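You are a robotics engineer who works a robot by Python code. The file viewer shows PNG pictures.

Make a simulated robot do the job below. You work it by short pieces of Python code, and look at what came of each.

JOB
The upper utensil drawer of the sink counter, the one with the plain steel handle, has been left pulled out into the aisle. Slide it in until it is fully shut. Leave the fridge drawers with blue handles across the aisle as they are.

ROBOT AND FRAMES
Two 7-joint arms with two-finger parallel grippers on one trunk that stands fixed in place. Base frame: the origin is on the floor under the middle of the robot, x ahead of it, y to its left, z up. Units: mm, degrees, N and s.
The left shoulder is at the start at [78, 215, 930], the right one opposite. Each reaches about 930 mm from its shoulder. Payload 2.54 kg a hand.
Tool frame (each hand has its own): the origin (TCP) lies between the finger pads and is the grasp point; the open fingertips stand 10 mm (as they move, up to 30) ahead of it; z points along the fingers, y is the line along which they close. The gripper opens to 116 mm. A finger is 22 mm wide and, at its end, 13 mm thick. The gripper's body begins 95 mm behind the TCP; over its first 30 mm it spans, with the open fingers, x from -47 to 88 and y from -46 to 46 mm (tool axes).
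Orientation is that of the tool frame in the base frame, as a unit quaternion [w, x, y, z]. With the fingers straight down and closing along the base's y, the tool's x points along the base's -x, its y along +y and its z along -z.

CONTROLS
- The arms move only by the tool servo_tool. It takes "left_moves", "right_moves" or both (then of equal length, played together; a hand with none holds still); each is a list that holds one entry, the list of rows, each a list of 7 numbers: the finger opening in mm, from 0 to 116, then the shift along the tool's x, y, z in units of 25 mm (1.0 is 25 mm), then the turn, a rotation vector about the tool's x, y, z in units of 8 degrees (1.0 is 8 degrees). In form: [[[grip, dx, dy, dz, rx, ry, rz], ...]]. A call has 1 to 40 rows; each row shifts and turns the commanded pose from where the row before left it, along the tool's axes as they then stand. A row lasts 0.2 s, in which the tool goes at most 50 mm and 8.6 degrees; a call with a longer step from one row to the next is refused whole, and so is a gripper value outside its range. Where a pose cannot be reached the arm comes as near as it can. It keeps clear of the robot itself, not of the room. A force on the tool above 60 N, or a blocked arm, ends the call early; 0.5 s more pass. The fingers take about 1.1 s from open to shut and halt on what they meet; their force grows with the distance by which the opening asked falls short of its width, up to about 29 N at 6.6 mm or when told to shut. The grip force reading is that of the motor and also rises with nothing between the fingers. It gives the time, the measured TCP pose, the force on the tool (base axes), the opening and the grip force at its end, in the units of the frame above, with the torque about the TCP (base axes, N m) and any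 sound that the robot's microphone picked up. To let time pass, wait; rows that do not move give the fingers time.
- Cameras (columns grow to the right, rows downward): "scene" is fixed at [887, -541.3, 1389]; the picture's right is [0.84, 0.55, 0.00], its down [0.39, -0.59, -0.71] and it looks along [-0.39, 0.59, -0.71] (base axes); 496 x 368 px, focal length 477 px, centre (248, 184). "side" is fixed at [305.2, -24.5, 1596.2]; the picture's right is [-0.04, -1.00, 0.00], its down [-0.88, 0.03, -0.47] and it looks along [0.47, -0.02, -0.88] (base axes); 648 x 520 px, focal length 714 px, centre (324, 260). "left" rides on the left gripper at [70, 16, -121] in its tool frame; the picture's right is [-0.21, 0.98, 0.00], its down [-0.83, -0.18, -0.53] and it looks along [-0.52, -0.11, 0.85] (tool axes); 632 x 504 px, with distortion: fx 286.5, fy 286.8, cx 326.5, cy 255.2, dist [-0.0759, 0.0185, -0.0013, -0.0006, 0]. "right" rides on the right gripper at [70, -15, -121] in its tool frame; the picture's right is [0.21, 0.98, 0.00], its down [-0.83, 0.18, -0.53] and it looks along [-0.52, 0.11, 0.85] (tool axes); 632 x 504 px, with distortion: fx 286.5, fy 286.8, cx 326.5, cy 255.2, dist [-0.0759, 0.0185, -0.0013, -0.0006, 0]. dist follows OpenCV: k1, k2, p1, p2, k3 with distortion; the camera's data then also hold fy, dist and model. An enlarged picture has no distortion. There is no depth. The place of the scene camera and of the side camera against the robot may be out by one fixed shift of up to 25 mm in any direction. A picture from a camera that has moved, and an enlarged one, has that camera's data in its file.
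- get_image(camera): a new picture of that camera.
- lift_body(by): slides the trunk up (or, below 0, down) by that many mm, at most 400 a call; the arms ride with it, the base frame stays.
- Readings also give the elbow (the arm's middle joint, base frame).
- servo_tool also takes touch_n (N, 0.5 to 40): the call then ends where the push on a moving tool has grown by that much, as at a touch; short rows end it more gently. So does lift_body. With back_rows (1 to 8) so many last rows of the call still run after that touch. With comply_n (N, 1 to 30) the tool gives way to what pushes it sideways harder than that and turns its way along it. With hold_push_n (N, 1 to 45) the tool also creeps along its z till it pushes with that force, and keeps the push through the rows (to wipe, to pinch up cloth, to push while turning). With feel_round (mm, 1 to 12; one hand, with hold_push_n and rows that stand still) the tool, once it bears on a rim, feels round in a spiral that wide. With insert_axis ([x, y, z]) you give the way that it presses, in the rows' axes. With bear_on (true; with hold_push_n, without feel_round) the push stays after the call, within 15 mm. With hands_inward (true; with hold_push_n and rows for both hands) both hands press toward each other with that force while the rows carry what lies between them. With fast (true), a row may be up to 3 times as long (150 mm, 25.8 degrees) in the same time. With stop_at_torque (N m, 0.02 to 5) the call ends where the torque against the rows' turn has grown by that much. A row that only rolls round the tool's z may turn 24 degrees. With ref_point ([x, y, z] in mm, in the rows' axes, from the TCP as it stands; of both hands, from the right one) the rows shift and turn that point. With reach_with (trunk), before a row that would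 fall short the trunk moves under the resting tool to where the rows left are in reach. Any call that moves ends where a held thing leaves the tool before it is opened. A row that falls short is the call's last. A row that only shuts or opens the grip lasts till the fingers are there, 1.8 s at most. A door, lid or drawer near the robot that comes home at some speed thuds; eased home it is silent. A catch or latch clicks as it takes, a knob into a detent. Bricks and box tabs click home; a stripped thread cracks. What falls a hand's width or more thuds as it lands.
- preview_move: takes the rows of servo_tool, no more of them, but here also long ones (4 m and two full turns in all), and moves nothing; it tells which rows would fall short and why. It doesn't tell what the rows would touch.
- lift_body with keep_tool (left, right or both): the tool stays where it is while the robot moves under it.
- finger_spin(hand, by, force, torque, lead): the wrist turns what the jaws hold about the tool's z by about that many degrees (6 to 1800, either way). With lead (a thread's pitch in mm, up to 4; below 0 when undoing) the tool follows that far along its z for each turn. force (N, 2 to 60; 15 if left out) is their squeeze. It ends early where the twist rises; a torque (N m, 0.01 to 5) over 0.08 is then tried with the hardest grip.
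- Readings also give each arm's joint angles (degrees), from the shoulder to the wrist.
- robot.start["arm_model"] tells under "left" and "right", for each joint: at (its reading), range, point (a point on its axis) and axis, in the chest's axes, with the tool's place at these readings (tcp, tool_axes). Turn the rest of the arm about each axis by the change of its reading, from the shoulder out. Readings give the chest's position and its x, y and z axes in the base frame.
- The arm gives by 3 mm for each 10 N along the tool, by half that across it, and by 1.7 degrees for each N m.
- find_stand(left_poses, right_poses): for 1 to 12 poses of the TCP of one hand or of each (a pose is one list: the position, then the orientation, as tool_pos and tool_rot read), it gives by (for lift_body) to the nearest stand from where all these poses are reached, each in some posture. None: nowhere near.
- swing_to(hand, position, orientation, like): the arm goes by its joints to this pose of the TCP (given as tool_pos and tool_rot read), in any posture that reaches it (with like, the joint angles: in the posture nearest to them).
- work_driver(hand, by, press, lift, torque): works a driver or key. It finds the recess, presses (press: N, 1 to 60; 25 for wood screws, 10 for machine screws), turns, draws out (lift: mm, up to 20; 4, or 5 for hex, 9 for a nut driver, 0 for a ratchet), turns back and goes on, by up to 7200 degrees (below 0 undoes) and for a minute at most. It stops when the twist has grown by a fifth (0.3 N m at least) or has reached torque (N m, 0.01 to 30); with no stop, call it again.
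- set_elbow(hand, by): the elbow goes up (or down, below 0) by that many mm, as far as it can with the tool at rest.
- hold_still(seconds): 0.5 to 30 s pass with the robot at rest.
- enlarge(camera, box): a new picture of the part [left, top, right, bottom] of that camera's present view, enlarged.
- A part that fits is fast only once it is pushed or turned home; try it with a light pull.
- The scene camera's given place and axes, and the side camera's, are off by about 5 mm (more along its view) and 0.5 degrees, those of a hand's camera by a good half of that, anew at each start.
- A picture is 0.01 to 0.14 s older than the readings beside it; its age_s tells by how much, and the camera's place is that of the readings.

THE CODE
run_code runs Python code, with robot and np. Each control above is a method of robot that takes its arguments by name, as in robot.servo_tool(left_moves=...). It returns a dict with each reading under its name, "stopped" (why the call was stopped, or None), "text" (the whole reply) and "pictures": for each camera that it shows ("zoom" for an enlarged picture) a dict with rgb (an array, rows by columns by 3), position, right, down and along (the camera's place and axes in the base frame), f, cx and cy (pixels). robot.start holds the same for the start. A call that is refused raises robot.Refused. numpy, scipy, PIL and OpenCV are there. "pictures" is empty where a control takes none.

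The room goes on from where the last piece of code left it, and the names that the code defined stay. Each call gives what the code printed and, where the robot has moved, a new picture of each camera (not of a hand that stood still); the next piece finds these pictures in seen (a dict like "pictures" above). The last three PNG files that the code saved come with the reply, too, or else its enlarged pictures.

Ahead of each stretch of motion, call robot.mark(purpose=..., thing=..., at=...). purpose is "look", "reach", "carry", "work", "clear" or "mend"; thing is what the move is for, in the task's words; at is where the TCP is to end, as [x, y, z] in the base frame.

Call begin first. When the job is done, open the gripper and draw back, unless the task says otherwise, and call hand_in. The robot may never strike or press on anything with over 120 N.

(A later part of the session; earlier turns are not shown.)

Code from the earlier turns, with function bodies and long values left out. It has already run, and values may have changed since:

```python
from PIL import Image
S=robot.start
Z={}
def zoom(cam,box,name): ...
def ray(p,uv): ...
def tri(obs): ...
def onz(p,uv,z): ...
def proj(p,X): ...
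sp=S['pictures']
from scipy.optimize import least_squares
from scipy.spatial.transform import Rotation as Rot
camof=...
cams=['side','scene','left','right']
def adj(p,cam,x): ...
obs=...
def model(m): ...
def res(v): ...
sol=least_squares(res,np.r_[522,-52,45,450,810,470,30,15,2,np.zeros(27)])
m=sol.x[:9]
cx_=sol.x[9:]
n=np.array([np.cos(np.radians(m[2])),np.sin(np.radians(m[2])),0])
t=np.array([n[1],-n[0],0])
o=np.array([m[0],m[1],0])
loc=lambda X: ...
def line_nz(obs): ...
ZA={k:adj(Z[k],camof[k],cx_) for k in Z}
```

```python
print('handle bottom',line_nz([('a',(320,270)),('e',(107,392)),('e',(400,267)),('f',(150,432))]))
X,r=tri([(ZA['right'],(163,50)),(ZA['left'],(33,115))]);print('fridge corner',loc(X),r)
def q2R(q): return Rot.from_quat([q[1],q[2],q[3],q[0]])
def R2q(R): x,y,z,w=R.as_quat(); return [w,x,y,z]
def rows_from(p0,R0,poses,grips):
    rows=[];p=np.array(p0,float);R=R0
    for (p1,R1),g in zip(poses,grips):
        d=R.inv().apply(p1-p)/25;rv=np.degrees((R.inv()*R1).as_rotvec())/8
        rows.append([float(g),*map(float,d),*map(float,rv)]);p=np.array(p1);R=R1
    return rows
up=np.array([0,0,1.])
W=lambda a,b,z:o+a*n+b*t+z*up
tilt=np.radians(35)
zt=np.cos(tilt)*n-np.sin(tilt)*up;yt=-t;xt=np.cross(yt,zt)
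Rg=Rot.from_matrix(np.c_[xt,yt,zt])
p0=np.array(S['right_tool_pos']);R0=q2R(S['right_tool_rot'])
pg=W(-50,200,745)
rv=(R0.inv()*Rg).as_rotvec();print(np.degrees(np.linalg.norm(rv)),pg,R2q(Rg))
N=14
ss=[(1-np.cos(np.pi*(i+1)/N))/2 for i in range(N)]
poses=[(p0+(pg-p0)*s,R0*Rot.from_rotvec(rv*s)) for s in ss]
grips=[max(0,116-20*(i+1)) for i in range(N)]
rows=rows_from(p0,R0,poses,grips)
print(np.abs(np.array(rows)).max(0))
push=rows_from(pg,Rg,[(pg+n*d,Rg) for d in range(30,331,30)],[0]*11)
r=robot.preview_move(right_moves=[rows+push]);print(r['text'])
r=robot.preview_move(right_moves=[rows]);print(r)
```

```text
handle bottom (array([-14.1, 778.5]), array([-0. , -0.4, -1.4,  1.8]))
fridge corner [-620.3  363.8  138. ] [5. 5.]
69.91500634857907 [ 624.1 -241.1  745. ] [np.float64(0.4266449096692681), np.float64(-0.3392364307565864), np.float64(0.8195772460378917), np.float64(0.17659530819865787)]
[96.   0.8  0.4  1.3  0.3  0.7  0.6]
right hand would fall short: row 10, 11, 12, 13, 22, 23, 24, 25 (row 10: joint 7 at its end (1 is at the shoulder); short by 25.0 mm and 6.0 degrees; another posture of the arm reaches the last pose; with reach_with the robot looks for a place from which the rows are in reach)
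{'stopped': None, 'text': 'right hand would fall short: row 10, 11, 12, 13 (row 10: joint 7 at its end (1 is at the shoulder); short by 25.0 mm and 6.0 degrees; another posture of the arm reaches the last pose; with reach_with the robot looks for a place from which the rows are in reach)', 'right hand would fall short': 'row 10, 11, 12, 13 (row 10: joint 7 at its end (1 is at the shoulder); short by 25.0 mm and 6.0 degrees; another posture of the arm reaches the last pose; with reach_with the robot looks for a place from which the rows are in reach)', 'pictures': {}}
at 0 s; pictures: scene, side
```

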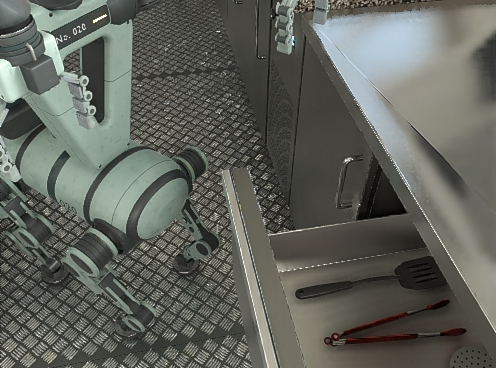

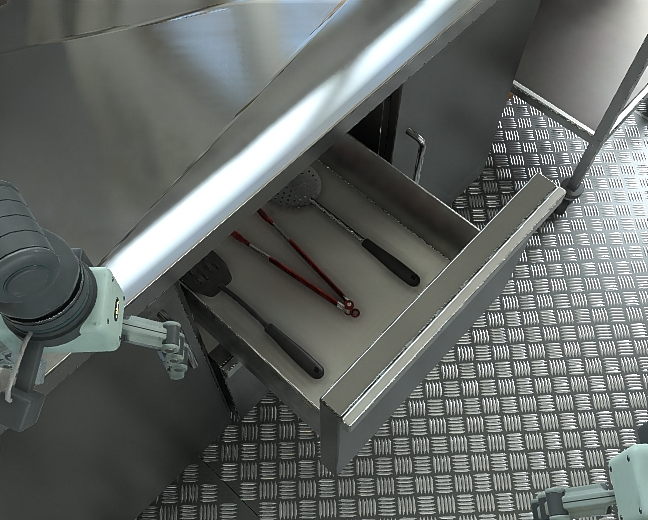

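```python
AM=S['arm_model']['right'];chest=np.array(S['chest position'])
def fk(q):
    R=Rot.identity();T=np.zeros(3);pts=[]
    for i in range(7):
        a=np.array(AM['axis'][i]);p=np.array(AM['point'][i]);pts.append(R.apply(p)+T+chest)
        Ri=Rot.from_rotvec(a/np.linalg.norm(a)*np.radians(q[i]-AM['at'][i]))
        T=T+R.apply(p-Ri.apply(p));R=R*Ri
    return R.apply(AM['tcp'])+T+chest,R*Rot.from_matrix(np.array(AM['tool_axes']).T),pts
def ik(p,R,q0,ez=None):
    def f(q):
        P_,R_,pts=fk(q)
        r=[*(P_-p),*(np.degrees((R.inv()*R_).as_rotvec())*5),*((q-q0)*0.02)]
        if ez is not None: r.append((pts[3][2]-ez)*0.1)
        return r
    return least_squares(f,q0).x
def mkR(tilt,yaw,roll):
    h=np.array([np.cos(np.radians(yaw)),np.sin(np.radians(yaw)),0]);tl=np.radians(tilt)
    z=np.cos(tl)*h-np.sin(tl)*up;y=np.cross(up,h)
    return Rot.from_matrix(np.c_[np.cross(y,z),y,z])*Rot.from_euler('z',roll,degrees=True)
def plan(Rg,pg,N=14):
    rv=(R0.inv()*Rg).as_rotvec()
    ss=[(1-np.cos(np.pi*(i+1)/N))/2 for i in range(N)]
    return [(p0+(pg-p0)*s,R0*Rot.from_rotvec(rv*s)) for s in ss]
for tilt,yaw,roll,tt in [(35,45,0,200),(35,45,45,200),(35,45,90,200),(35,30,0,200),(35,30,20,180),(30,45,45,200)]:
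    Rg=mkR(tilt,yaw,roll);pg=W(-50,tt,745);ps=plan(Rg,pg,18);pp=[(pg+n*d,Rg) for d in range(30,301,30)]
    q=np.array(AM['at']);print(tilt,yaw,roll,np.degrees((R0.inv()*Rg).magnitude()))
    for i,(p,R) in enumerate(ps+pp):
        q=ik(p,R,q)
        if i in(8,17,22,27): print('  ',q,loc(fk(q)[2][3]))
    print(robot.preview_move(right_moves=[rows_from(p0,R0,ps+pp,[0]*40)])['text'])
```

```text
35 45 0 69.93222260059294
   [ -19.1  113.3   31.9  120.9  -69.7   60.2 -159.3] [-597.6   65.5 1062.7]
   [ -62.2  110.7   48.1  106.7  -56.1   20.4 -214.4] [-556.1  113.8  980.7]
   [ -71.6  135.7   54.4   88.5  -50.3   15.1 -208.7] [-405.2  138.4  999.9]
   [ -83.3  159.    65.6   56.5  -44.5   23.6 -213.2] [-260.3  106.7  959.1]
right hand would fall short: row 13, 14, 15, 16, 18, 26, 27, 28 (row 13: joint 1, 7 at its end (1 is at the shoulder); short by 20.0 mm and 5.0 degrees; another posture of the arm reaches the last pose; with reach_with the robot looks for a place from which the rows are in reach)
35 45 45 55.0
   [ -19.3  114.2   30.1  117.   -61.3   60.2 -144.5] [-594.3   65.5 1067. ]
   [ -58.8  111.8   43.7  106.7  -52.    19.  -172.4] [-552.9  113.5  990.1]
   [ -70.1  136.5   51.9   88.5  -45.3   14.  -167.5] [-402.1  136.8 1006.9]
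   [ -82.1  159.6   62.8   56.5  -40.    22.8 -170.6] [-258.2  104.9  965.3]
right hand would fall short: row 24, 25, 26, 27, 28 (row 24: joint 1, 7 at its end (1 is at the shoulder); short by 28.0 mm and 1.0 degrees; another posture of the arm reaches the last pose; with reach_with the robot looks for a place from which the rows are in reach)
35 45 90 69.93222260059294
   [ -19.6  116.    27.7  113.1  -52.5   60.5 -129.9] [-588.    65.3 1075. ]
   [ -54.2  113.9   37.3  106.7  -44.1   16.9 -133.6] [-546.9  112.7 1005.1]
   [ -68.   137.8   48.4   88.5  -36.6   12.7 -129.2] [-397.1  134.  1017. ]
   [ -80.2  160.6   58.3   56.5  -31.9   21.5 -130.2] [-254.3  101.5  975.1]
right hand would fall short: row 25, 26, 27, 28 (row 25: joint 1, 2 at its end (1 is at the shoulder); short by 21.0 mm and 0.0 degrees; another posture of the arm reaches the last pose; with reach_with the robot looks for a place from which the rows are in reach)
35 30 0 62.084634624284206
   [ -17.4  116.2   30.4  123.5  -74.4   59.4 -147.5] [-591.3   60.6 1079.6]
   [ -52.3  114.1   36.1  115.5 -120.9   15.8 -137.8] [-548.4  111.  1009.6]
   [ -68.3  137.6   51.3   96.6 -124.1   17.1 -123.7] [-397.6  134.2 1016.4]
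   [ -76.3  161.8   54.4   65.8  -90.6   15.2 -149.1] [-251.    95.6  997.1]
right hand would fall short: row 25, 26, 27, 28 (row 25: joint 1, 2 at its end (1 is at the shoulder); short by 18.0 mm and 0.0 degrees; another posture of the arm reaches the last pose; with reach_with the robot looks for a place from which the rows are in reach)
35 30 20 55.831861909018265
   [ -16.3  116.1   29.3  123.7  -71.5   58.7 -139.2] [-594.    58.9 1079.6]
   [ -53.6  112.9   38.4  119.  -127.4   18.9 -111.7] [-552.8  110.7 1003.2]
   [ -68.7  137.3   52.7   99.9 -129.9   20.   -97.8] [-398.7  134.7 1014.6]
   [ -73.5  163.2   50.6   69.6  -99.8   13.9 -115.5] [-246.9   89.3 1012.6]
right hand would fall short: row 25, 26, 27, 28 (row 25: joint 1, 2 at its end (1 is at the shoulder); short by 17.0 mm and 0.0 degrees; another posture of the arm reaches the last pose; with reach_with the robot looks for a place from which the rows are in reach)
30 45 45 60.00000000000001
   [ -18.2  111.8   29.4  118.1  -62.4   58.9 -144.6] [-603.3   65.3 1055.3]
   [ -65.3  108.7   49.4  107.1  -45.4   16.1 -182.2] [-564.5  111.7  969.6]
   [ -74.   133.7   55.5   89.8  -39.4   10.1 -176.8] [-414.8  141.   987.5]
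   [ -84.2  157.3   64.8   59.1  -35.3   17.6 -177.7] [-269.6  111.7  953.6]
right hand would fall short: row 18, 22, 24, 25, 26, 27, 28 (row 18: joint 1, 7 at its end (1 is at the shoulder); short by 4.0 mm and 1.0 degrees; another posture of the arm reaches the last pose; with reach_with the robot looks for a place from which the rows are in reach)
at 0 s; pictures: scene, side
```

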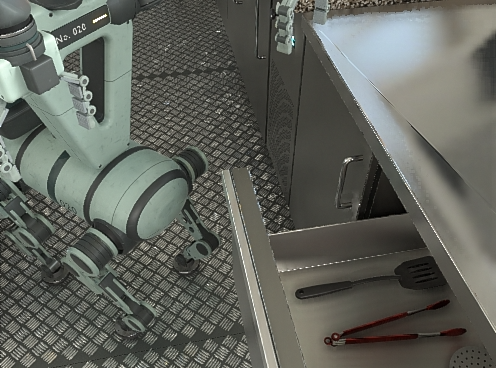

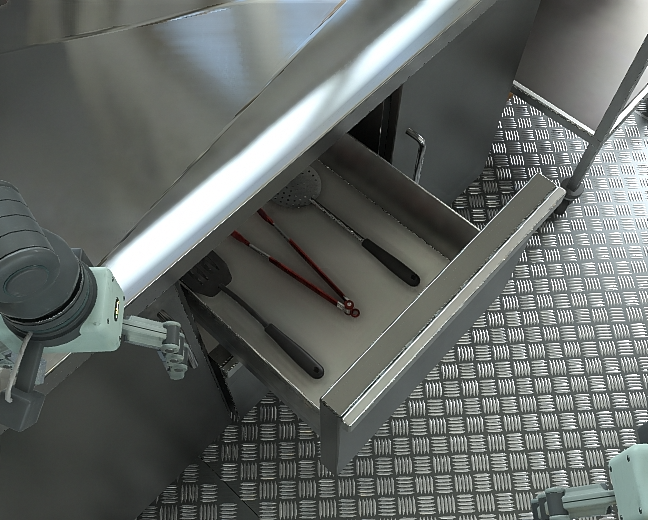

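```python
rg=np.array(AM['range'])
from scipy.optimize import minimize
def best_margin(p,R,q0):
    def eq(v):
        P_,R_,_=fk(v[:7]);return np.r_[(P_-p)/10,np.degrees((R.inv()*R_).as_rotvec())]
    ine=lambda v:np.r_[v[:7]-rg[:,0]-v[7],rg[:,1]-v[:7]-v[7]]
    s=minimize(lambda v:-v[7],np.r_[q0,0],constraints=[dict(type='eq',fun=eq),dict(type='ineq',fun=ine)],method='SLSQP',options=dict(maxiter=60))
    return s.x[:7],s.x[7],np.abs(eq(s.x)).max()
for dz in (0,-80):
  for tilt,yaw,roll in [(35,45,60),(45,45,45),(45,30,30),(35,25,25),(50,35,35)]:
    for tt in (200,130):
        Rg=mkR(tilt,yaw,roll)
        q,mg,e=best_margin(W(255,tt,745-dz),Rg,np.array([-55,140,20,70,-30,30,-150.]))
        print(dz,tilt,yaw,roll,tt,q,round(mg,1),round(e,2))
```

```text
0 35 45 60 200 [ -80.6  161.6   58.3   55.   -31.1   22.  -160.8] -14.6 0.0
0 35 45 60 130 [ -78.6  159.6   60.9   70.   -66.    15.9 -125.1] -12.6 0.0
0 45 45 45 200 [ -83.7  164.7   69.8   46.7  -54.5   38.5 -161. ] -17.7 0.0
0 45 45 45 130 [ -81.2  162.2   69.8   63.4  -71.1   33.6 -139.5] -15.2 0.0
0 45 30 30 200 [ -82.7  163.7   70.7   56.   -83.    35.5 -137.9] -16.7 0.0
0 45 30 30 130 [ -81.7  162.7   72.6   69.3  -99.8   38.  -117.7] -15.7 0.0
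0 35 25 25 200 [ -64.7  177.6   23.7   66.2   20.2   -0.4 -202.6] -30.6 0.0
0 35 25 25 130 [ -60.   180.7   26.1   77.4   26.9   -9.6 -205.7] -33.7 0.0
0 50 35 35 200 [ -85.2  166.2   77.3   47.8  -76.9   44.7 -147.9] -19.2 0.0
0 50 35 35 130 [ -83.3  164.3   76.7   63.1  -89.1   43.7 -129.2] -17.3 0.0
-80 35 45 60 200 [ -78.1  159.1   70.1   55.4  -50.4   31.3 -146.4] -12.1 0.0
-80 35 45 60 130 [ -76.2  157.2   71.2   70.4  -72.    27.1 -121.6] -10.2 0.0
-80 45 45 45 200 [ -83.1  164.1   86.5   45.3  -69.8   50.5 -155.4] -17.1 0.0
-80 45 45 45 130 [ -80.1  161.1   82.5   62.3  -77.6   45.6 -138. ] -14.1 0.0
-80 45 30 30 200 [ -81.9  162.9   84.9   54.8  -89.2   47.8 -139.9] -15.9 0.0
-80 45 30 30 130 [ -80.8  161.8   84.9   68.3  -99.4   49.5 -123.6] -14.8 0.0
-80 35 25 25 200 [ -77.9  158.9   73.4   66.5 -102.4   33.  -120.8] -11.9 0.0
-80 35 25 25 130 [ -49.4  185.1   20.1   77.8   40.8   -0.7 -210.1] -38.1 0.0
-80 50 35 35 200 [ -83.2  166.7   90.    45.6  -84.4   55.8 -148.1] -19.7 0.0
-80 50 35 35 130 [ -82.6  164.2   90.    61.4  -93.1   56.  -131.9] -17.2 0.0
at 0 s; pictures: none, as the robot has not moved
```

```python
AM=S['arm_model']['left'];rg=np.array(AM['range'])
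p0=np.array(S['left_tool_pos']);R0=q2R(S['left_tool_rot'])
def mkL(an,at,roll=0):
    z=np.sin(np.radians(an))*n+np.cos(np.radians(an))*(np.sin(np.radians(at))*t-np.cos(np.radians(at))*up)
    x=-n-(-n@z)*z;x/=np.linalg.norm(x)
    return Rot.from_matrix(np.c_[x,np.cross(z,x),z])*Rot.from_euler('z',roll,degrees=True)
def bez(P_,s):
    P_=[np.array(p,float) for p in P_]
    while len(P_)>1: P_=[a*(1-s)+b*s for a,b in zip(P_,P_[1:])]
    return P_[0]
def planL(Rg,tt,zz,nn,N=16):
    rv=(R0.inv()*Rg).as_rotvec()
    ss=[(1-np.cos(np.pi*(i+1)/N))/2 for i in range(N)]
    C=[p0,W(40,-30,965),W(nn-15,tt-20,920),W(nn,tt,zz)]
    return [(bez(C,s),R0*Rot.from_rotvec(rv*s)) for s in ss]
pr=np.array(S['right_tool_pos']);Rr=q2R(S['right_tool_rot'])
rpts=np.array([pr+Rr.apply([x,y,z]) for x in(-12,12) for y in(-80,80) for z in(10,-20,-50,-80)]+[pr+Rr.apply([x,y,z]) for x in(-47,0,50,88) for y in(-50,0,50) for z in(-95,-130,-170,-235)])
def segd(a,b,P_):
    u=np.clip((P_-a)@(b-a)/((b-a)@(b-a)),0,1);return np.linalg.norm(P_-(a+u[:,None]*(b-a)),axis=1).min()
for an,at,tt,zz in [(20,25,200,795),(25,25,200,795),(25,35,200,795),(30,35,210,795),(35,40,210,795),(35,45,210,750),(40,50,210,750),(40,60,210,750)]:
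    Rg=mkL(an,at);ps=planL(Rg,tt,zz,-50);pp=[(ps[-1][0]+n*d,Rg) for d in range(30,301,30)]
    q=np.array(AM['at']);print(an,at,tt,zz,round(np.degrees((R0.inv()*Rg).magnitude())));cl=[]
    for i,(p,R) in enumerate(ps+pp):
        q=ik(p,R,q);pts=fk(q)[2]
        cl.append(min(segd(pts[3],pts[5],rpts),segd(pts[5],p+R.apply([0,0,-95]),rpts)))
        if i in(8,15,25): print('  ',q,loc(pts[3]),loc(pts[5]))
    print('  axis dist to right hand',round(min(cl)))
    print('  ',robot.preview_move(left_moves=[rows_from(p0,R0,ps+pp,[0]*40)])['text'])
```

```text
20 25 200 795 58
   [113.3  -0.9 -86.9  71.5 -85.2  89.8 -77.5] [  94.  -264.1 1067.8] [ -55.9   35.  1131.6]
   [ 105.3  -17.4  -99.1   59.4 -101.    76.5  -50.9] [  22.4 -197.2 1012.2] [-130.4  106.7  995.1]
   [ 97.6  -7.4 -96.8  26.  -95.9  65.9 -94.3] [  81.3 -221.4  971.6] [169.6 106.7 995.1]
  axis dist to right hand 77
   every row is in reach
25 25 200 795 61
   [114.   -1.6 -87.7  72.4 -87.1  90.3 -75.8] [  89.5 -262.3 1071.3] [ -68.1   34.1 1128.9]
   [ 105.9  -20.  -100.8   58.1 -103.3   78.9  -48.6] [   7.4 -191.3 1013.4] [-149.4  110.   988. ]
   [  98.3   -6.8 -100.2   30.7  -99.9   65.3  -87.5] [  83.9 -223.7  974.8] [150.6 110.  988. ]
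  axis dist to right hand 64
   every row is in reach
25 35 200 795 67
   [113.1   2.2 -86.9  79.1 -90.5  85.6 -71. ] [ 108.4 -276.7 1067. ] [ -64.3   11.7 1121.5]
   [ 105.1  -14.8 -100.8   69.7 -113.4   74.4  -36.1] [  37.1 -204.  1011.9] [-149.4   77.9  969.5]
   [  98.4    2.9 -100.4   48.6 -107.2   56.9  -72.7] [ 129.6 -262.   976.2] [150.6  77.9 969.5]
  axis dist to right hand 59
   every row is in reach
30 35 210 795 70
   [113.7   0.3 -87.8  78.  -92.5  86.3 -69.7] [  99.1 -269.8 1070.1] [ -76.5   18.1 1118.4]
   [ 105.3  -19.4 -102.8   64.4 -114.5   76.7  -35.6] [  11.9 -192.2 1009.8] [-167.5   93.3  961.7]
   [  98.7   -0.9 -103.5   45.5 -110.5   57.3  -68.5] [ 112.5 -246.4  977. ] [132.4  93.3 961.7]
  axis dist to right hand 49
   every row is in reach
35 40 210 795 76
   [113.9   1.  -88.3  81.6 -96.4  85.3 -65.1] [ 101.9 -273.  1071. ] [ -86.7    7.9 1110.4]
   [ 104.9  -20.6 -104.6   66.4 -121.1   78.9  -27.8] [   5.7 -188.8 1006. ] [-184.8   86.3  942.5]
   [  99.5    0.4 -107.4   51.8 -119.1   55.6  -54.9] [ 118.4 -252.2  980.2] [115.2  86.3 942.5]
  axis dist to right hand 43
   every row is in reach
35 45 210 750 79
   [112.5   2.8 -88.5  85.4 -99.4  82.9 -61.6] [ 112.2 -278.2 1063.3] [ -84.9   -2.3 1096. ]
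   [  99.2  -19.6 -107.5   69.9 -130.6   77.4  -19.1] [  15.9 -186.7  974.5] [-184.8   73.9  886.1]
   [  96.     2.3 -110.7   56.1 -127.9   50.3  -42.8] [ 128.9 -258.6  958.5] [115.2  73.9 886.1]
  axis dist to right hand 44
   every row is in reach
40 50 210 750 86
   [ 112.6    3.1  -89.1   88.3 -103.6   82.7  -56.7] [ 113.2 -279.3 1063.5] [ -95.   -10.8 1087. ]
   [  97.9  -21.9 -109.5   69.2 -136.2   81.2  -12.6] [   3.7 -180.9  965.8] [-201.1   72.1  865.7]
   [  96.1    1.4 -114.    58.3 -136.9   52.1  -29.6] [ 125.1 -254.8  957.4] [ 98.9  72.1 865.7]
  axis dist to right hand 35
   left hand would fall short: row 13, 14, 15, 16 (row 13: the arm would meet the other arm; short by 24.0 mm and 5.0 degrees; another posture of the arm reaches the last pose; with reach_with the robot looks for a place from which the rows are in reach)
40 60 210 750 93
   [ 110.9    5.9  -88.4   93.5 -109.1   79.8  -51.1] [ 127.8 -289.2 1054.3] [ -91.5  -29.5 1075.2]
   [  94.1  -19.7 -109.3   73.7 -148.5   83.1   -3.1] [  17.8 -184.7  945.3] [-201.1   54.1  840. ]
   [  94.2    4.3 -114.    63.2 -150.9   50.8  -13.6] [ 138.6 -267.1  946. ] [ 98.9  54.1 840. ]
  axis dist to right hand 23
   left hand would fall short: row 12, 13, 14, 15, 16, 17 (row 12: the arm would meet the other arm; short by 22.0 mm and 5.0 degrees; another posture of the arm reaches the last pose; with reach_with the robot looks for a place from which the rows are in reach)
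at 0 s; pictures: scene, side
```

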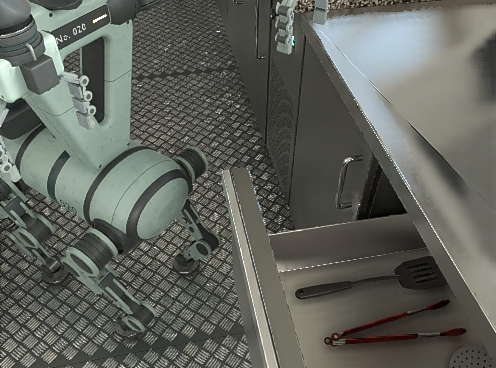

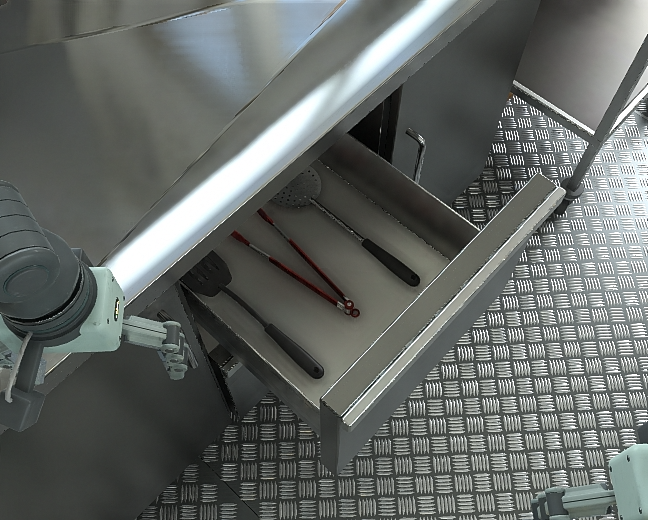

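```python
from scipy.spatial import cKDTree
def box(x,y,z,s=12):
    g=[np.linspace(a,b,max(2,int(abs(b-a)/s)+1)) for a,b in(x,y,z)];return np.array(np.meshgrid(*g)).reshape(3,-1).T
def hand(open_,cy):
    fing=np.r_[box((-14,14),(55,85),(-70,12)),box((-14,14),(-85,-55),(-70,12)),box((-14,14),(-85,85),(-95,-60))] if open_ else np.r_[box((-12,12),(-15,15),(-10,25)),box((-14,14),(-28,28),(-50,-10)),box((-14,14),(-45,45),(-95,-50))]
    return np.r_[fing,box((-47,47),(-52,52),(-190,-95)),box((47,95),(cy-30,cy+30),(-160,-95)),box((-40,40),(-40,40),(-275,-190))]
RH=cKDTree(pr+Rr.apply(hand(True,-15)));LH=hand(False,16)
def locs(X): return np.c_[(X-o)@n,(X-o)@t,X[:,2]]
def dbox(L,lo,hi): return np.linalg.norm(np.maximum(0,np.maximum(np.array(lo)-L,L-np.array(hi))),axis=1).min()
def planL(Rg,tt,zz,nn,N=16):
    rv=(R0.inv()*Rg).as_rotvec()
    C=[p0,W(60,20,950),W(nn-12,tt-10,915),W(nn,tt,zz)]
    u=np.linspace(0,1,200);B=np.array([bez(C,s) for s in u]);L=np.r_[0,np.cumsum(np.linalg.norm(np.diff(B,axis=0),axis=1))];L/=L[-1]
    ss=[(1-np.cos(np.pi*(i+1)/N))/2 for i in range(N)]
    return [(bez(C,np.interp(s,L,u)),R0*Rot.from_rotvec(rv*s)) for s in ss]
for an,at,tt in [(18,25,200),(20,25,200),(20,30,200),(22,28,205)]:
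    Rg=mkL(an,at);ps=planL(Rg,tt,800,-50,18);pp=[(ps[-1][0]+n*d,Rg) for d in np.linspace(28,280,10)]
    q=np.array(AM['at']);out=[]
    for p,R in ps+pp:
        q=ik(p,R,q);pts=fk(q)[2];X=p+R.apply(LH);fa=np.linspace(pts[3],pts[5],20)
        out.append([RH.query(X)[0].min(),RH.query(fa)[0].min()-45,dbox(locs(X),[-15,0,476],[31,426,806]),dbox(locs(X),[259,-900,813],[900,900,850]),dbox(locs(fa),[259,-900,813],[900,900,850])-55])
    out=np.array(out);print(an,at,tt,'right hand',out[:,0].min().round(),out[:,1].min().round(),'drawer',out[6:18,2].round(),'counter',out[:,3].min().round(),out[:,4].min().round())
    print('  ',robot.preview_move(left_moves=[rows_from(p0,R0,ps+pp+[(ps[-1][0]+n*305,Rg)],[0]*40)])['text'])
```

```text
18 25 200 right hand 20.0 36.0 drawer [125. 112.  99.  87.  73.  57.  41.  24.  16.  17.  16.  16.] counter 18.0 128.0
   every row is in reach
20 25 200 right hand 14.0 30.0 drawer [125. 112.  99.  87.  72.  56.  41.  24.  15.  16.  15.  15.] counter 18.0 131.0
   every row is in reach
20 30 200 right hand 15.0 26.0 drawer [125. 111.  98.  86.  72.  56.  41.  24.  15.  16.  16.  15.] counter 17.0 124.0
   every row is in reach
22 28 205 right hand 15.0 25.0 drawer [125. 111.  98.  86.  72.  56.  41.  24.  14.  15.  15.  15.] counter 17.0 129.0
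   every row is in reach
at 0 s; pictures: scene, side
```

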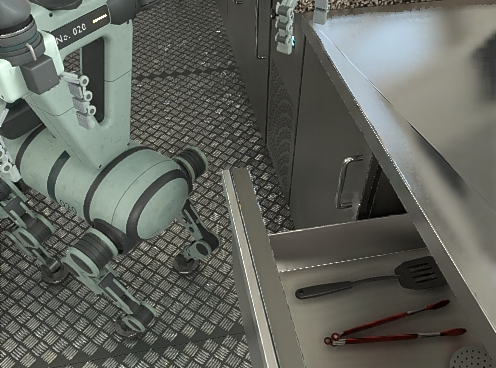

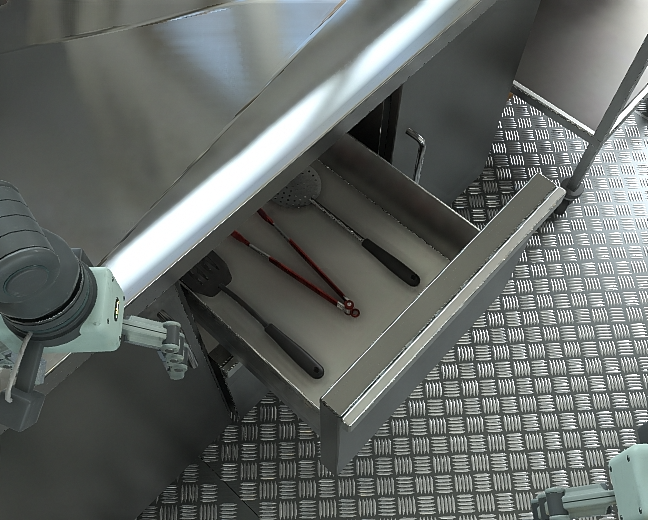

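```python
def planL(Rg,tt,zz,nn,N=16,c1=(60,20,950),z2=915):
    rv=(R0.inv()*Rg).as_rotvec()
    C=[p0,W(*c1),W(nn-8,tt-5,z2),W(nn,tt,zz)]
    u=np.linspace(0,1,200);B=np.array([bez(C,s) for s in u]);L=np.r_[0,np.cumsum(np.linalg.norm(np.diff(B,axis=0),axis=1))];L/=L[-1]
    ss=[(1-np.cos(np.pi*(i+1)/N))/2 for i in range(N)]
    return [(bez(C,np.interp(s,L,u)),R0*Rot.from_rotvec(rv*s)) for s in ss]
for an,at,tt,roll in [(10,25,200,0),(12,25,210,0),(15,25,210,0),(12,30,210,0),(12,25,210,-20),(12,25,210,20)]:
    Rg=mkL(an,at,roll);ps=planL(Rg,tt,800,-48,18,(70,50,920),895)
    q=np.array(AM['at']);out=[]
    for p,R in ps:
        q=ik(p,R,q);pts=fk(q)[2];X=p+R.apply(LH);fa=np.linspace(pts[3],pts[5],20);dd=RH.query(X)[0]
        out.append([dd.min(),RH.query(fa)[0].min()-45,dbox(locs(X),[-15,0,476],[31,426,806]),dd.argmin()])
    out=np.array(out);i=out[:,0].argmin();print(an,at,tt,roll,'right hand',out[:,0].min().round(),i,LH[int(out[i,3])],out[:,1].min().round(),'drawer',out[6:18,2].round())
```

```text
10 25 200 0 right hand 52.0 15 [  40.    26.7 -275. ] 64.0 drawer [117. 103.  87.  73.  61.  47.  33.  18.  14.  17.  17.  17.]
12 25 210 0 right hand 46.0 15 [  40.   40. -275.] 61.0 drawer [117. 102.  86.  73.  61.  47.  33.  18.  14.  16.  16.  16.]
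15 25 210 0 right hand 37.0 15 [  40.   40. -275.] 52.0 drawer [117. 102.  86.  73.  60.  46.  33.  18.  12.  15.  15.  15.]
12 30 210 0 right hand 46.0 15 [  40.    13.3 -275. ] 57.0 drawer [117. 102.  86.  73.  60.  46.  33.  18.  14.  16.  16.  16.]
12 25 210 -20 right hand 38.0 15 [  40.   40. -275.] 62.0 drawer [118. 101.  86.  73.  61.  47.  33.  18.  14.  13.  12.  12.]
12 25 210 20 right hand 52.0 15 [  40.    13.3 -275. ] 61.0 drawer [116. 102.  87.  73.  61.  47.  33.  20.  10.  12.  12.  12.]
at 0 s; pictures: none, as the robot has not moved
```

```python
Rg=mkL(12,25);ps=planL(Rg,210,802,-50,18,(65,50,925),912)
grips=[max(0,116-24*(i+1)) for i in range(18)]
rows=rows_from(p0,R0,ps,grips);a=np.array(rows)
print(np.linalg.norm(a[:,1:4],axis=1).max()*25,np.linalg.norm(a[:,4:],axis=1).max()*8)
print([round(dbox(locs(p+R.apply(LH)),[-15,0,476],[31,426,806])) for p,R in ps],min(RH.query(p+R.apply(LH))[0].min() for p,R in ps))
pv=robot.preview_move(left_moves=[rows])['text'];print(pv)
if 'every row' in pv:
    robot.mark(purpose='reach',thing='steel handle of the upper utensil drawer',at=[float(v) for v in ps[-1][0]])
    r=robot.servo_tool(left_moves=[rows]);print(r['text'],loc(np.array(r['left_tool_pos'])))
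```

```text
41.513554587467894 4.752068385674917
[229, 220, 205, 184, 161, 138, 119, 106, 92, 80, 68, 54, 40, 24, 16, 18, 18, 18] 43.25927380185068
every row is in reach
time: 4.0
left_tool_pos: [634.7, -247.3, 803.4]
left_tool_rot: [0.177, -0.391, 0.889, -0.16]
left_wrist_force: [-0.7, 0.2, -0.4]
left_torque: [0.0, 0.0, -0.02]
left_gripper_width: 0.1
left_grasp_force: 21.9
left_joint angles: [109.5, -16.9, -105.1, 55.4, -85.3, 67.5, -58.5]
left_elbow: [390.9, 94.6, 1037.9]
right_tool_pos: [384.1, -288.8, 957.2]
right_tool_rot: [0.0, 0.0, 1.0, 0.0]
right_wrist_force: [0.0, 0.0, -0.3]
right_torque: [0.02, -0.01, -0.02]
right_gripper_width: 116.1
right_grasp_force: 0.0
right_joint angles: [-5.0, 126.5, 33.6, 113.7, -46.0, 95.8, -141.1]
right_elbow: [112.4, -490.9, 1144.8]
left joints allow a turn about the tool's z of: [110.0, -230.0]
trunk travel left (down, up): [-167.0, 122.0]
chest position: [47.3, -0.5, 928.7]
chest axes: [[1.0, 0.0, -0.0001], [0.0, 1.0, 0.0], [0.0001, 0.0, 1.0]] [-46.9 211.9 803.4]
at 4 s; pictures: scene, left, side
```

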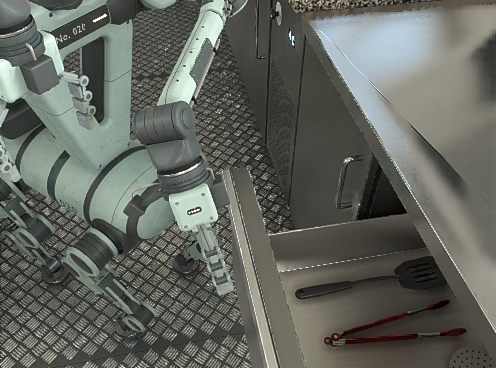

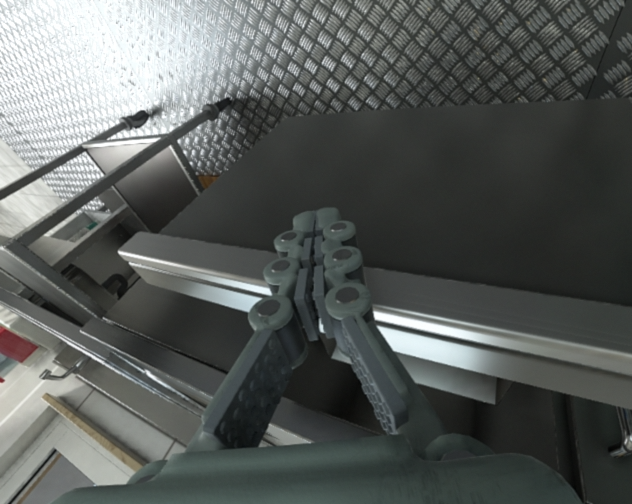

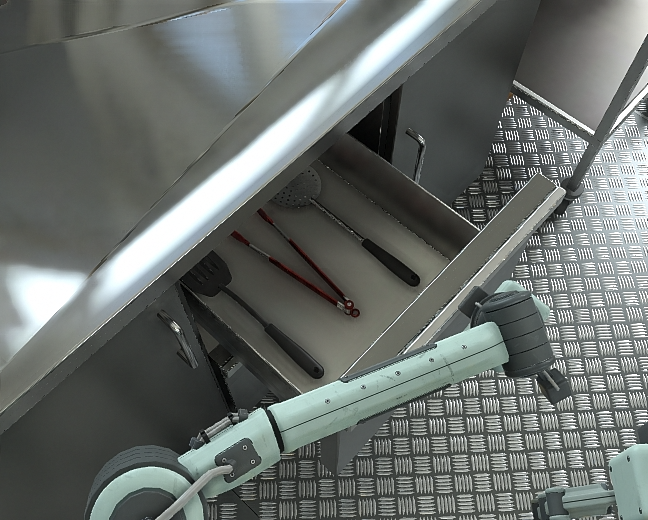

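```python
cur=r
Z['left2']=seen['left'];camof.update(left2='left',n='scene',p='left')
zoom('scene',[150,170,290,310],'n');zoom('left',[230,190,410,334],'p')
ZA={k:adj(Z[k],camof[k],cx_) for k in Z}
pc=np.array(cur['left_tool_pos']);Rc=q2R(cur['left_tool_rot'])
for zz in(0,10,20,30): print(zz,proj(ZA['n'],pc+Rc.apply([0,-13,zz])),proj(ZA['p'],pc+Rc.apply([11,0,zz])),loc(pc+Rc.apply([-11,0,zz])))
for zz in(778.5,806.4): print(zz,[proj(ZA['p'],W(-14.5,tt,zz)) for tt in(180,270)])
```

```text
n (368, 496, 3) {'position': array([ 887. , -541.3, 1389. ]), 'right': array([0.8, 0.5, 0. ]), 'down': array([ 0.4, -0.6, -0.7]), 'along': array([-0.4,  0.6, -0.7]), 'f': 1254.7, 'cx': 321.6, 'cy': 36.8, 'age_s': 0.09}
p (504, 632, 3) {'position': array([ 527.8, -273.1,  891. ]), 'right': array([-0.5,  0.8, -0.4]), 'down': array([0.4, 0.6, 0.7]), 'along': array([ 0.8,  0.2, -0.6]), 'f': 991.0, 'cx': 338.8, 'cy': 227.6, 'age_s': 0.02}
0 [262.3 286.2] [324.7 141.6] [-36.1 211.  805.5]
10 [267.9 301. ] [325.7 109.9] [-34.1 215.1 796.6]
20 [273.5 315.7] [326.5  81.7] [-32.  219.3 787.8]
30 [279.  330.3] [327.2  56.5] [-29.9 223.4 778.9]
778.5 [array([612. , 266.7]), array([162.9, 203.1])]
806.4 [array([573.2, 402.8]), array([ 91. , 306.3])]
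at 4 s; pictures: 042_zoom.png, 043_zoom.png
```

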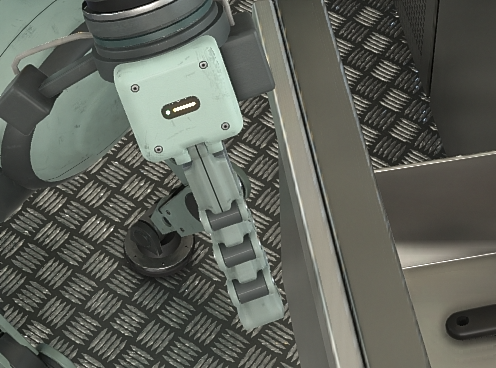

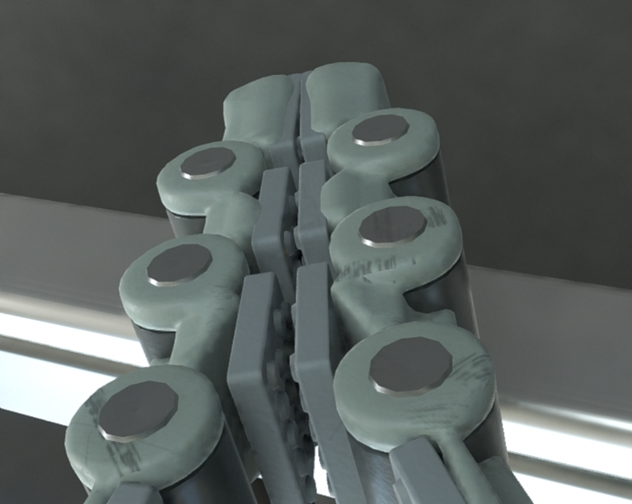

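```python
tipo=np.array([-11,0,25.]);tip0=loc(pc+Rc.apply(tipo));print(tip0)
sm=lambda s:(lambda u:u*u*(3-2*u))(np.clip(s,0,1))
def pushpose(a):
    R=mkL(12+16*sm((a-0)/170),25+5*sm(a/170));z=tip0[2]+(790-tip0[2])*sm((a-tip0[0])/16)
    return W(a,tip0[1],z)-R.apply(tipo),R
aa=np.linspace(tip0[0],220,37)[1:]
ps=[pushpose(a) for a in aa];rows=rows_from(pc,Rc,ps,[0]*40)
print(min(RH.query(p+R.apply(LH))[0].min() for p,R in ps))
p,R=pushpose(250);print(dbox(locs(p+R.apply(LH)),[259,-900,813],[900,900,850]))
pv=robot.preview_move(left_moves=[rows_from(pc,Rc,ps+[pushpose(245),pushpose(270)],[0]*40)])['text'];print(pv)
if 'every row' in pv:
    robot.mark(purpose='work',thing='upper utensil drawer',at=[float(v) for v in ps[-1][0]])
    cur=robot.servo_tool(left_moves=[rows],touch_n=28);print(cur['text'])
    pc=np.array(cur['left_tool_pos']);Rc=q2R(cur['left_tool_rot']);print(loc(pc+Rc.apply(tipo)))
```

```text
[-30.9 221.3 783.3]
54.59643700483387
16.422281402393168
every row is in reach
time: 14.2
left_tool_pos: [805.7, -76.5, 805.1]
left_tool_rot: [0.307, -0.418, 0.843, -0.143]
left_wrist_force: [-3.9, -1.0, 1.0]
left_torque: [-0.07, 0.09, -0.03]
left_gripper_width: 0.1
left_grasp_force: 23.2
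left_joint angles: [105.5, -6.4, -113.7, 46.3, -95.3, 59.8, -68.1]
left_elbow: [413.2, 159.8, 1014.9]
right_tool_pos: [384.0, -288.9, 957.2]
right_tool_rot: [0.0, 0.0, 1.0, 0.0]
right_wrist_force: [0.4, 0.1, -0.3]
right_torque: [0.01, -0.02, -0.01]
right_gripper_width: 116.1
right_grasp_force: 0.0
right_joint angles: [-5.0, 126.5, 33.6, 113.7, -46.0, 95.8, -141.1]
right_elbow: [112.4, -490.9, 1144.8]
left joints allow a turn about the tool's z of: [100.0, -240.0]
trunk travel left (down, up): [-167.0, 122.0]
chest position: [47.3, -0.6, 928.7]
chest axes: [[1.0, 0.0, 0.0001], [0.0, 1.0, 0.0001], [-0.0001, -0.0001, 1.0]]
[216.1 220.3 790.2]
at 14 s; pictures: scene, left, side
```

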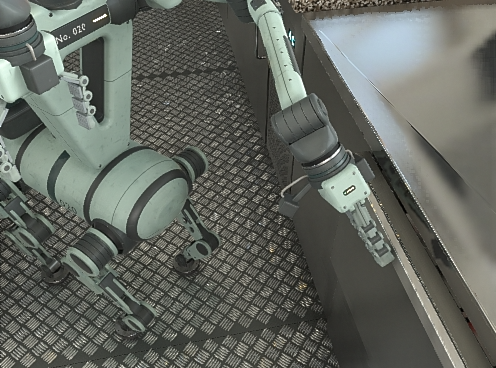

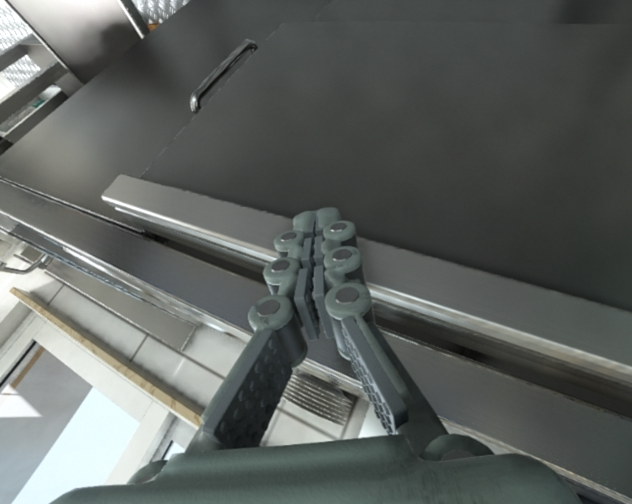

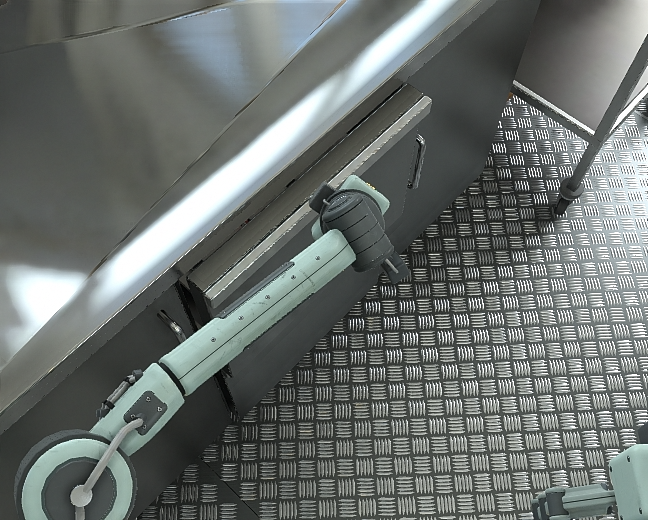

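```python
d=Rc.inv().apply(n)*2/25
robot.mark(purpose='work',thing='upper utensil drawer',at=[float(v) for v in pc+n*35])
cur=robot.servo_tool(left_moves=[[[0,*map(float,d),0,0,0]]*26],touch_n=15);print(cur['text'])
pc=np.array(cur['left_tool_pos']);Rc=q2R(cur['left_tool_rot']);print(loc(pc+Rc.apply(tipo)))
```

```text
time: 19.0
left_tool_pos: [827.3, -54.7, 803.3]
left_tool_rot: [0.308, -0.417, 0.843, -0.143]
left_wrist_force: [-0.5, -2.1, 0.4]
left_torque: [-0.02, -0.02, -0.06]
left_gripper_width: 0.1
left_grasp_force: 21.8
left_joint angles: [103.7, -5.9, -112.8, 41.1, -94.4, 58.6, -73.9]
left_elbow: [418.2, 159.4, 1004.3]
right_tool_pos: [384.0, -289.0, 957.2]
right_tool_rot: [0.0, 0.0, 1.0, 0.0]
right_wrist_force: [0.5, 0.6, 0.2]
right_torque: [0.03, 0.0, 0.0]
right_gripper_width: 116.1
right_grasp_force: 0.0
right_joint angles: [-5.0, 126.5, 33.6, 113.7, -46.0, 95.8, -141.1]
right_elbow: [112.4, -490.9, 1144.8]
left joints allow a turn about the tool's z of: [100.0, -240.0]
trunk travel left (down, up): [-167.0, 122.0]
chest position: [47.3, -0.6, 928.7]
chest axes: [[1.0, 0.0, 0.0], [0.0, 1.0, 0.0002], [0.0, -0.0002, 1.0]]
stopped in row 21 (left hand): the force on the tool changed by as much as was asked; the commanded pose now lies on the row's line, as far along as the tool got
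[246.8 220.2 788.5]
at 19 s; pictures: scene, left, side
```

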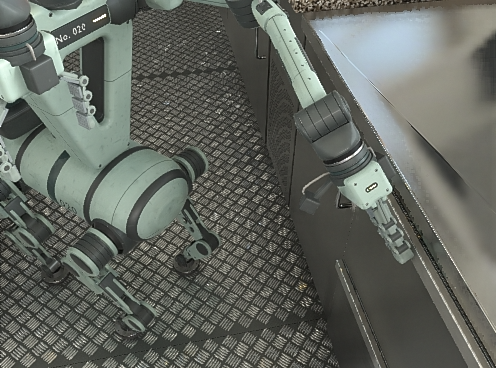

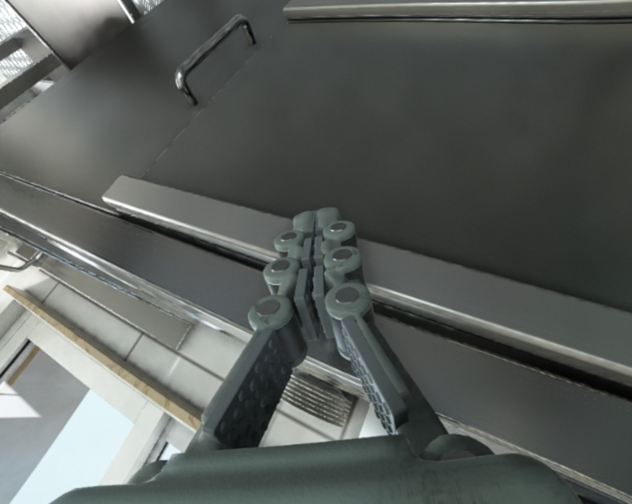

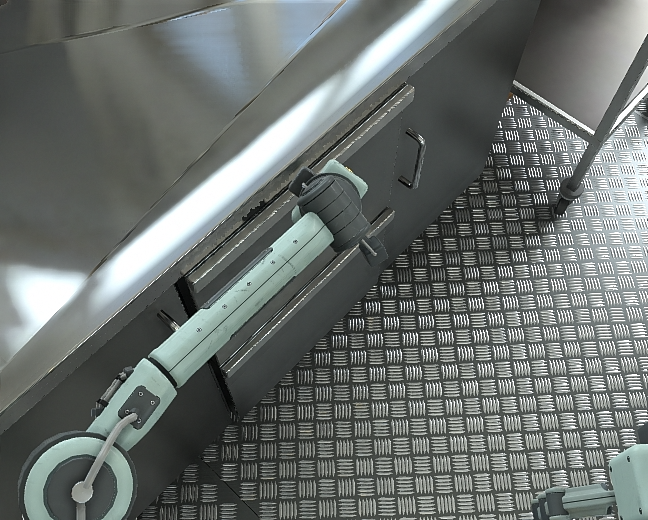

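```python
camof.update(q='side',s='side',u='left',left3='left');Z['left3']=seen['left']
zoom('side',[330,65,470,235],'q');zoom('side',[150,255,290,425],'s');zoom('left',[80,0,380,240],'u')
ZA={k:adj(Z[k],camof[k],cx_) for k in Z}
```

```text
q (520, 648, 3) {'position': array([ 305.2,  -24.5, 1596.2]), 'right': array([-0., -1.,  0.]), 'down': array([-0.9,  0. , -0.5]), 'along': array([ 0.5, -0. , -0.9]), 'f': 2185.1, 'cx': 91.5, 'cy': 596.5, 'age_s': 0.102}
s (520, 648, 3) {'position': array([ 305.2,  -24.5, 1596.2]), 'right': array([-0., -1.,  0.]), 'down': array([-0.9,  0. , -0.5]), 'along': array([ 0.5, -0. , -0.9]), 'f': 2185.1, 'cx': 642.1, 'cy': 15.3, 'age_s': 0.102}
u (504, 632, 3) {'position': array([ 706.1, -102.4,  860.6]), 'right': array([-0.5,  0.8, -0.4]), 'down': array([0.2, 0.5, 0.8]), 'along': array([ 0.9,  0.4, -0.4]), 'f': 557.9, 'cx': 519.3, 'cy': 533.8, 'age_s': 0.042}
at 19 s; pictures: 049_zoom.png, 050_zoom.png, 051_zoom.png
```

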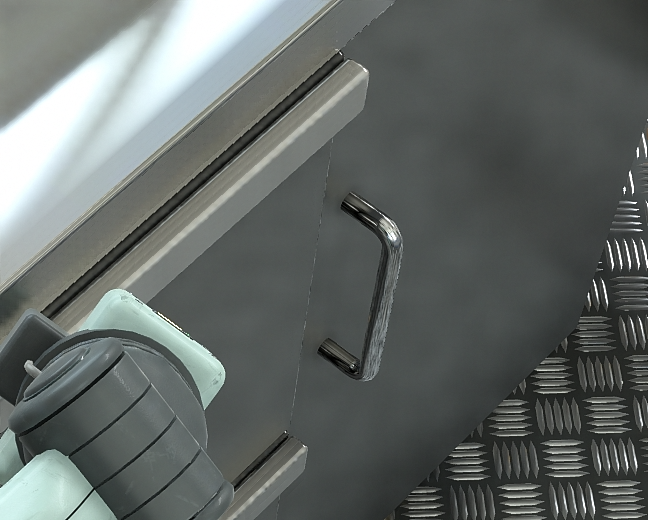

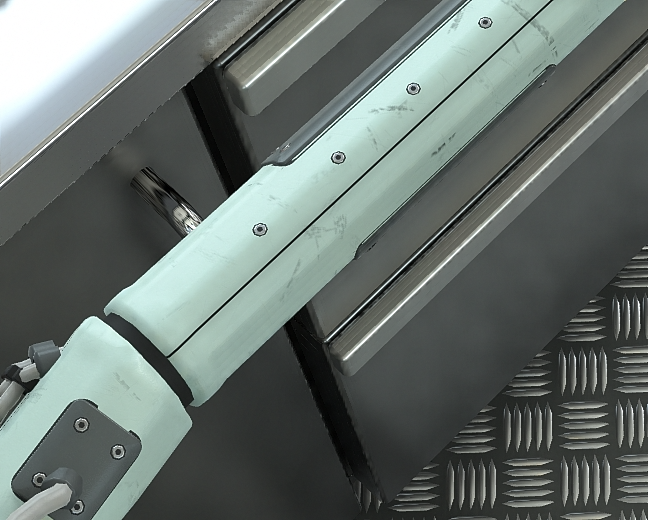

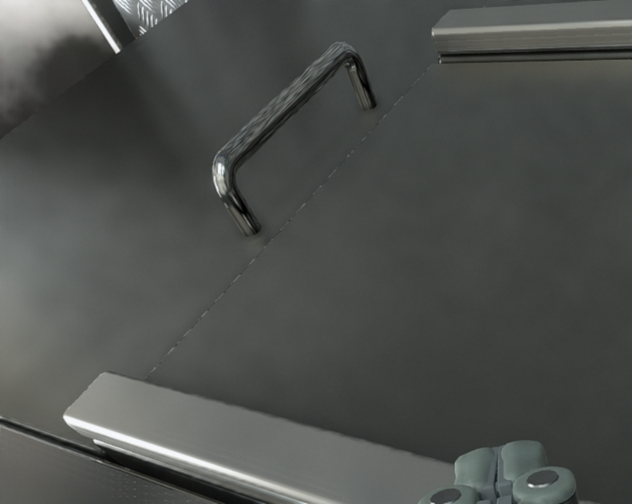

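```python
def ont(k,uv,tt):
    o_,d=ray(ZA[k],uv);return loc(o_+d*(tt-(o_-o)@t)/(d@t))
for nm,ob in dict(upper=[('q',(369,70)),('u',(62,417))],lower=[('q',(308,447)),('u',(431,33))],upperfront=[('q',(343,54)),('u',(94,441))],lowerfront=[('q',(288,433)),('u',(439,60))]).items():
    X,r_=tri([(ZA[k],uv) for k,uv in ob]);print(nm,loc(X),r_,[ont(k,uv,426) for k,uv in ob])
print('near upper',ont('s',(243,90),0),loc(onz(ZA['s'],(243,90),806.4)),'near lower',ont('s',(342,361),0),loc(onz(ZA['s'],(342,361),466)))
print('edge of upper front, lower front',[ont('q',uv,426) for uv in[(332,142),(291,420),(279,500),(276,518)]],[ont('u',uv,426) for uv in[(148,377),(432,66)]])
zoom('side',[365,190,425,250],'v');zoom('side',[195,345,265,425],'w')
```

```text
upper [245.2 427.2 805.4] [0.3 0.3] [array([244.1, 426. , 807.1]), array([245. , 426. , 805.7])]
lower [248.2 432.5 462.3] [0.7 0.7] [array([243.3, 426. , 474.6]), array([245.5, 426. , 471.9])]
upperfront [260.5 426.1 805.6] [0.5 0.5] [array([259.8, 426. , 806.1]), array([260.9, 426. , 805.6])]
lowerfront [263.5 431.9 462.1] [0.5 0.5] [array([259. , 426. , 473.4]), array([260.5, 426. , 470.6])]
near upper [244.9  -0.  803.5] [243.6  -0.6 806.4] near lower [245.5  -0.  470.8] [247.2   0.7 466. ]
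edge of upper front, lower front [array([258.6, 426. , 743.6]), array([258.3, 426. , 488.7]), array([258.3, 426. , 394.4]), array([258.5, 426. , 371.2])] [array([259.6, 426. , 767.7]), array([259.8, 426. , 480.4])]
v (520, 648, 3) {'position': array([ 305.2,  -24.5, 1596.2]), 'right': array([-0., -1.,  0.]), 'down': array([-0.9,  0. , -0.5]), 'along': array([ 0.5, -0. , -0.9]), 'f': 6191.0, 'cx': -291.3, 'cy': 606.7, 'age_s': 0.102}
w (520, 648, 3) {'position': array([ 305.2,  -24.5, 1596.2]), 'right': array([-0., -1.,  0.]), 'down': array([-0.9,  0. , -0.5]), 'along': array([ 0.5, -0. , -0.9]), 'f': 4643.2, 'cx': 935.0, 'cy': -552.5, 'age_s': 0.102}
at 19 s; pictures: 052_zoom.png, 053_zoom.png
```

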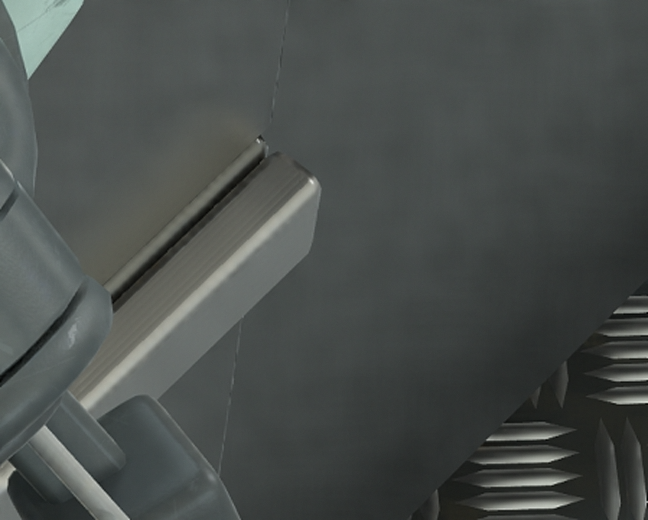

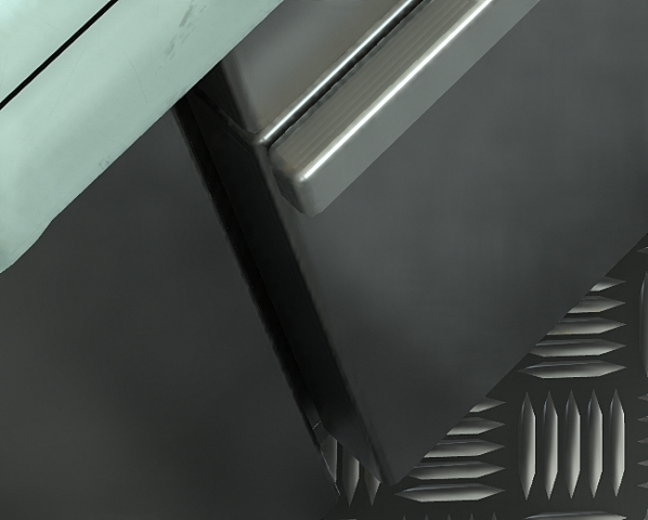

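```python
N=9;ss=[(1-np.cos(np.pi*(i+1)/N))/2 for i in range(N)]
C=[pc,pc-70*n+15*up,pc-110*n-50*t+90*up]
ps=[(bez(C,s),Rc) for s in ss];rows=rows_from(pc,Rc,ps,[0,0,0,25,50,75,100,116,116])
print(min(RH.query(p+R.apply(hand(True,16)))[0].min() for p,R in ps))
pv=robot.preview_move(left_moves=[rows])['text'];print(pv)
if 'every row' in pv:
    robot.mark(purpose='clear',thing='upper utensil drawer',at=[float(v) for v in ps[-1][0]])
    cur=robot.servo_tool(left_moves=[rows]);print(cur['text'])
    camof['x']='side';zoom('side',[330,65,470,235],'x')
    Image.fromarray(robot.get_image(camera='right')['pictures']['right']['rgb']).save('right_end.png')
    Image.fromarray(Z['x']['rgb']).save('side_end.png')
```

```text
136.36664922142967
every row is in reach
time: 21.3
left_tool_pos: [712.5, -96.6, 892.7]
left_tool_rot: [0.31, -0.417, 0.842, -0.143]
left_wrist_force: [0.0, 0.3, 0.6]
left_torque: [0.0, 0.0, 0.03]
left_gripper_width: 115.6
left_grasp_force: 0.4
left_joint angles: [118.9, -0.9, -109.4, 67.6, -93.8, 69.3, -56.5]
left_elbow: [388.6, 191.7, 1093.5]
right_tool_pos: [384.0, -288.8, 957.2]
right_tool_rot: [0.0, 0.0, 1.0, 0.0]
right_wrist_force: [0.0, -0.1, -0.2]
right_torque: [-0.03, -0.01, -0.01]
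right_gripper_width: 116.1
right_grasp_force: 0.1
right_joint angles: [-5.0, 126.5, 33.6, 113.7, -46.0, 95.8, -141.1]
right_elbow: [112.4, -490.9, 1144.8]
left joints allow a turn about the tool's z of: [110.0, -230.0]
trunk travel left (down, up): [-167.0, 122.0]
chest position: [47.3, -0.5, 928.7]
chest axes: [[1.0, 0.0, 0.0], [0.0, 1.0, 0.0], [0.0, 0.0, 1.0]]
x (520, 648, 3) {'position': array([ 305.2,  -24.5, 1596.2]), 'right': array([-0., -1.,  0.]), 'down': array([-0.9,  0. , -0.5]), 'along': array([ 0.5, -0. , -0.9]), 'f': 2185.1, 'cx': 91.5, 'cy': 596.5, 'age_s': 0.081}
at 21 s; pictures: scene, left, side, right_end.png, side_end.png
```

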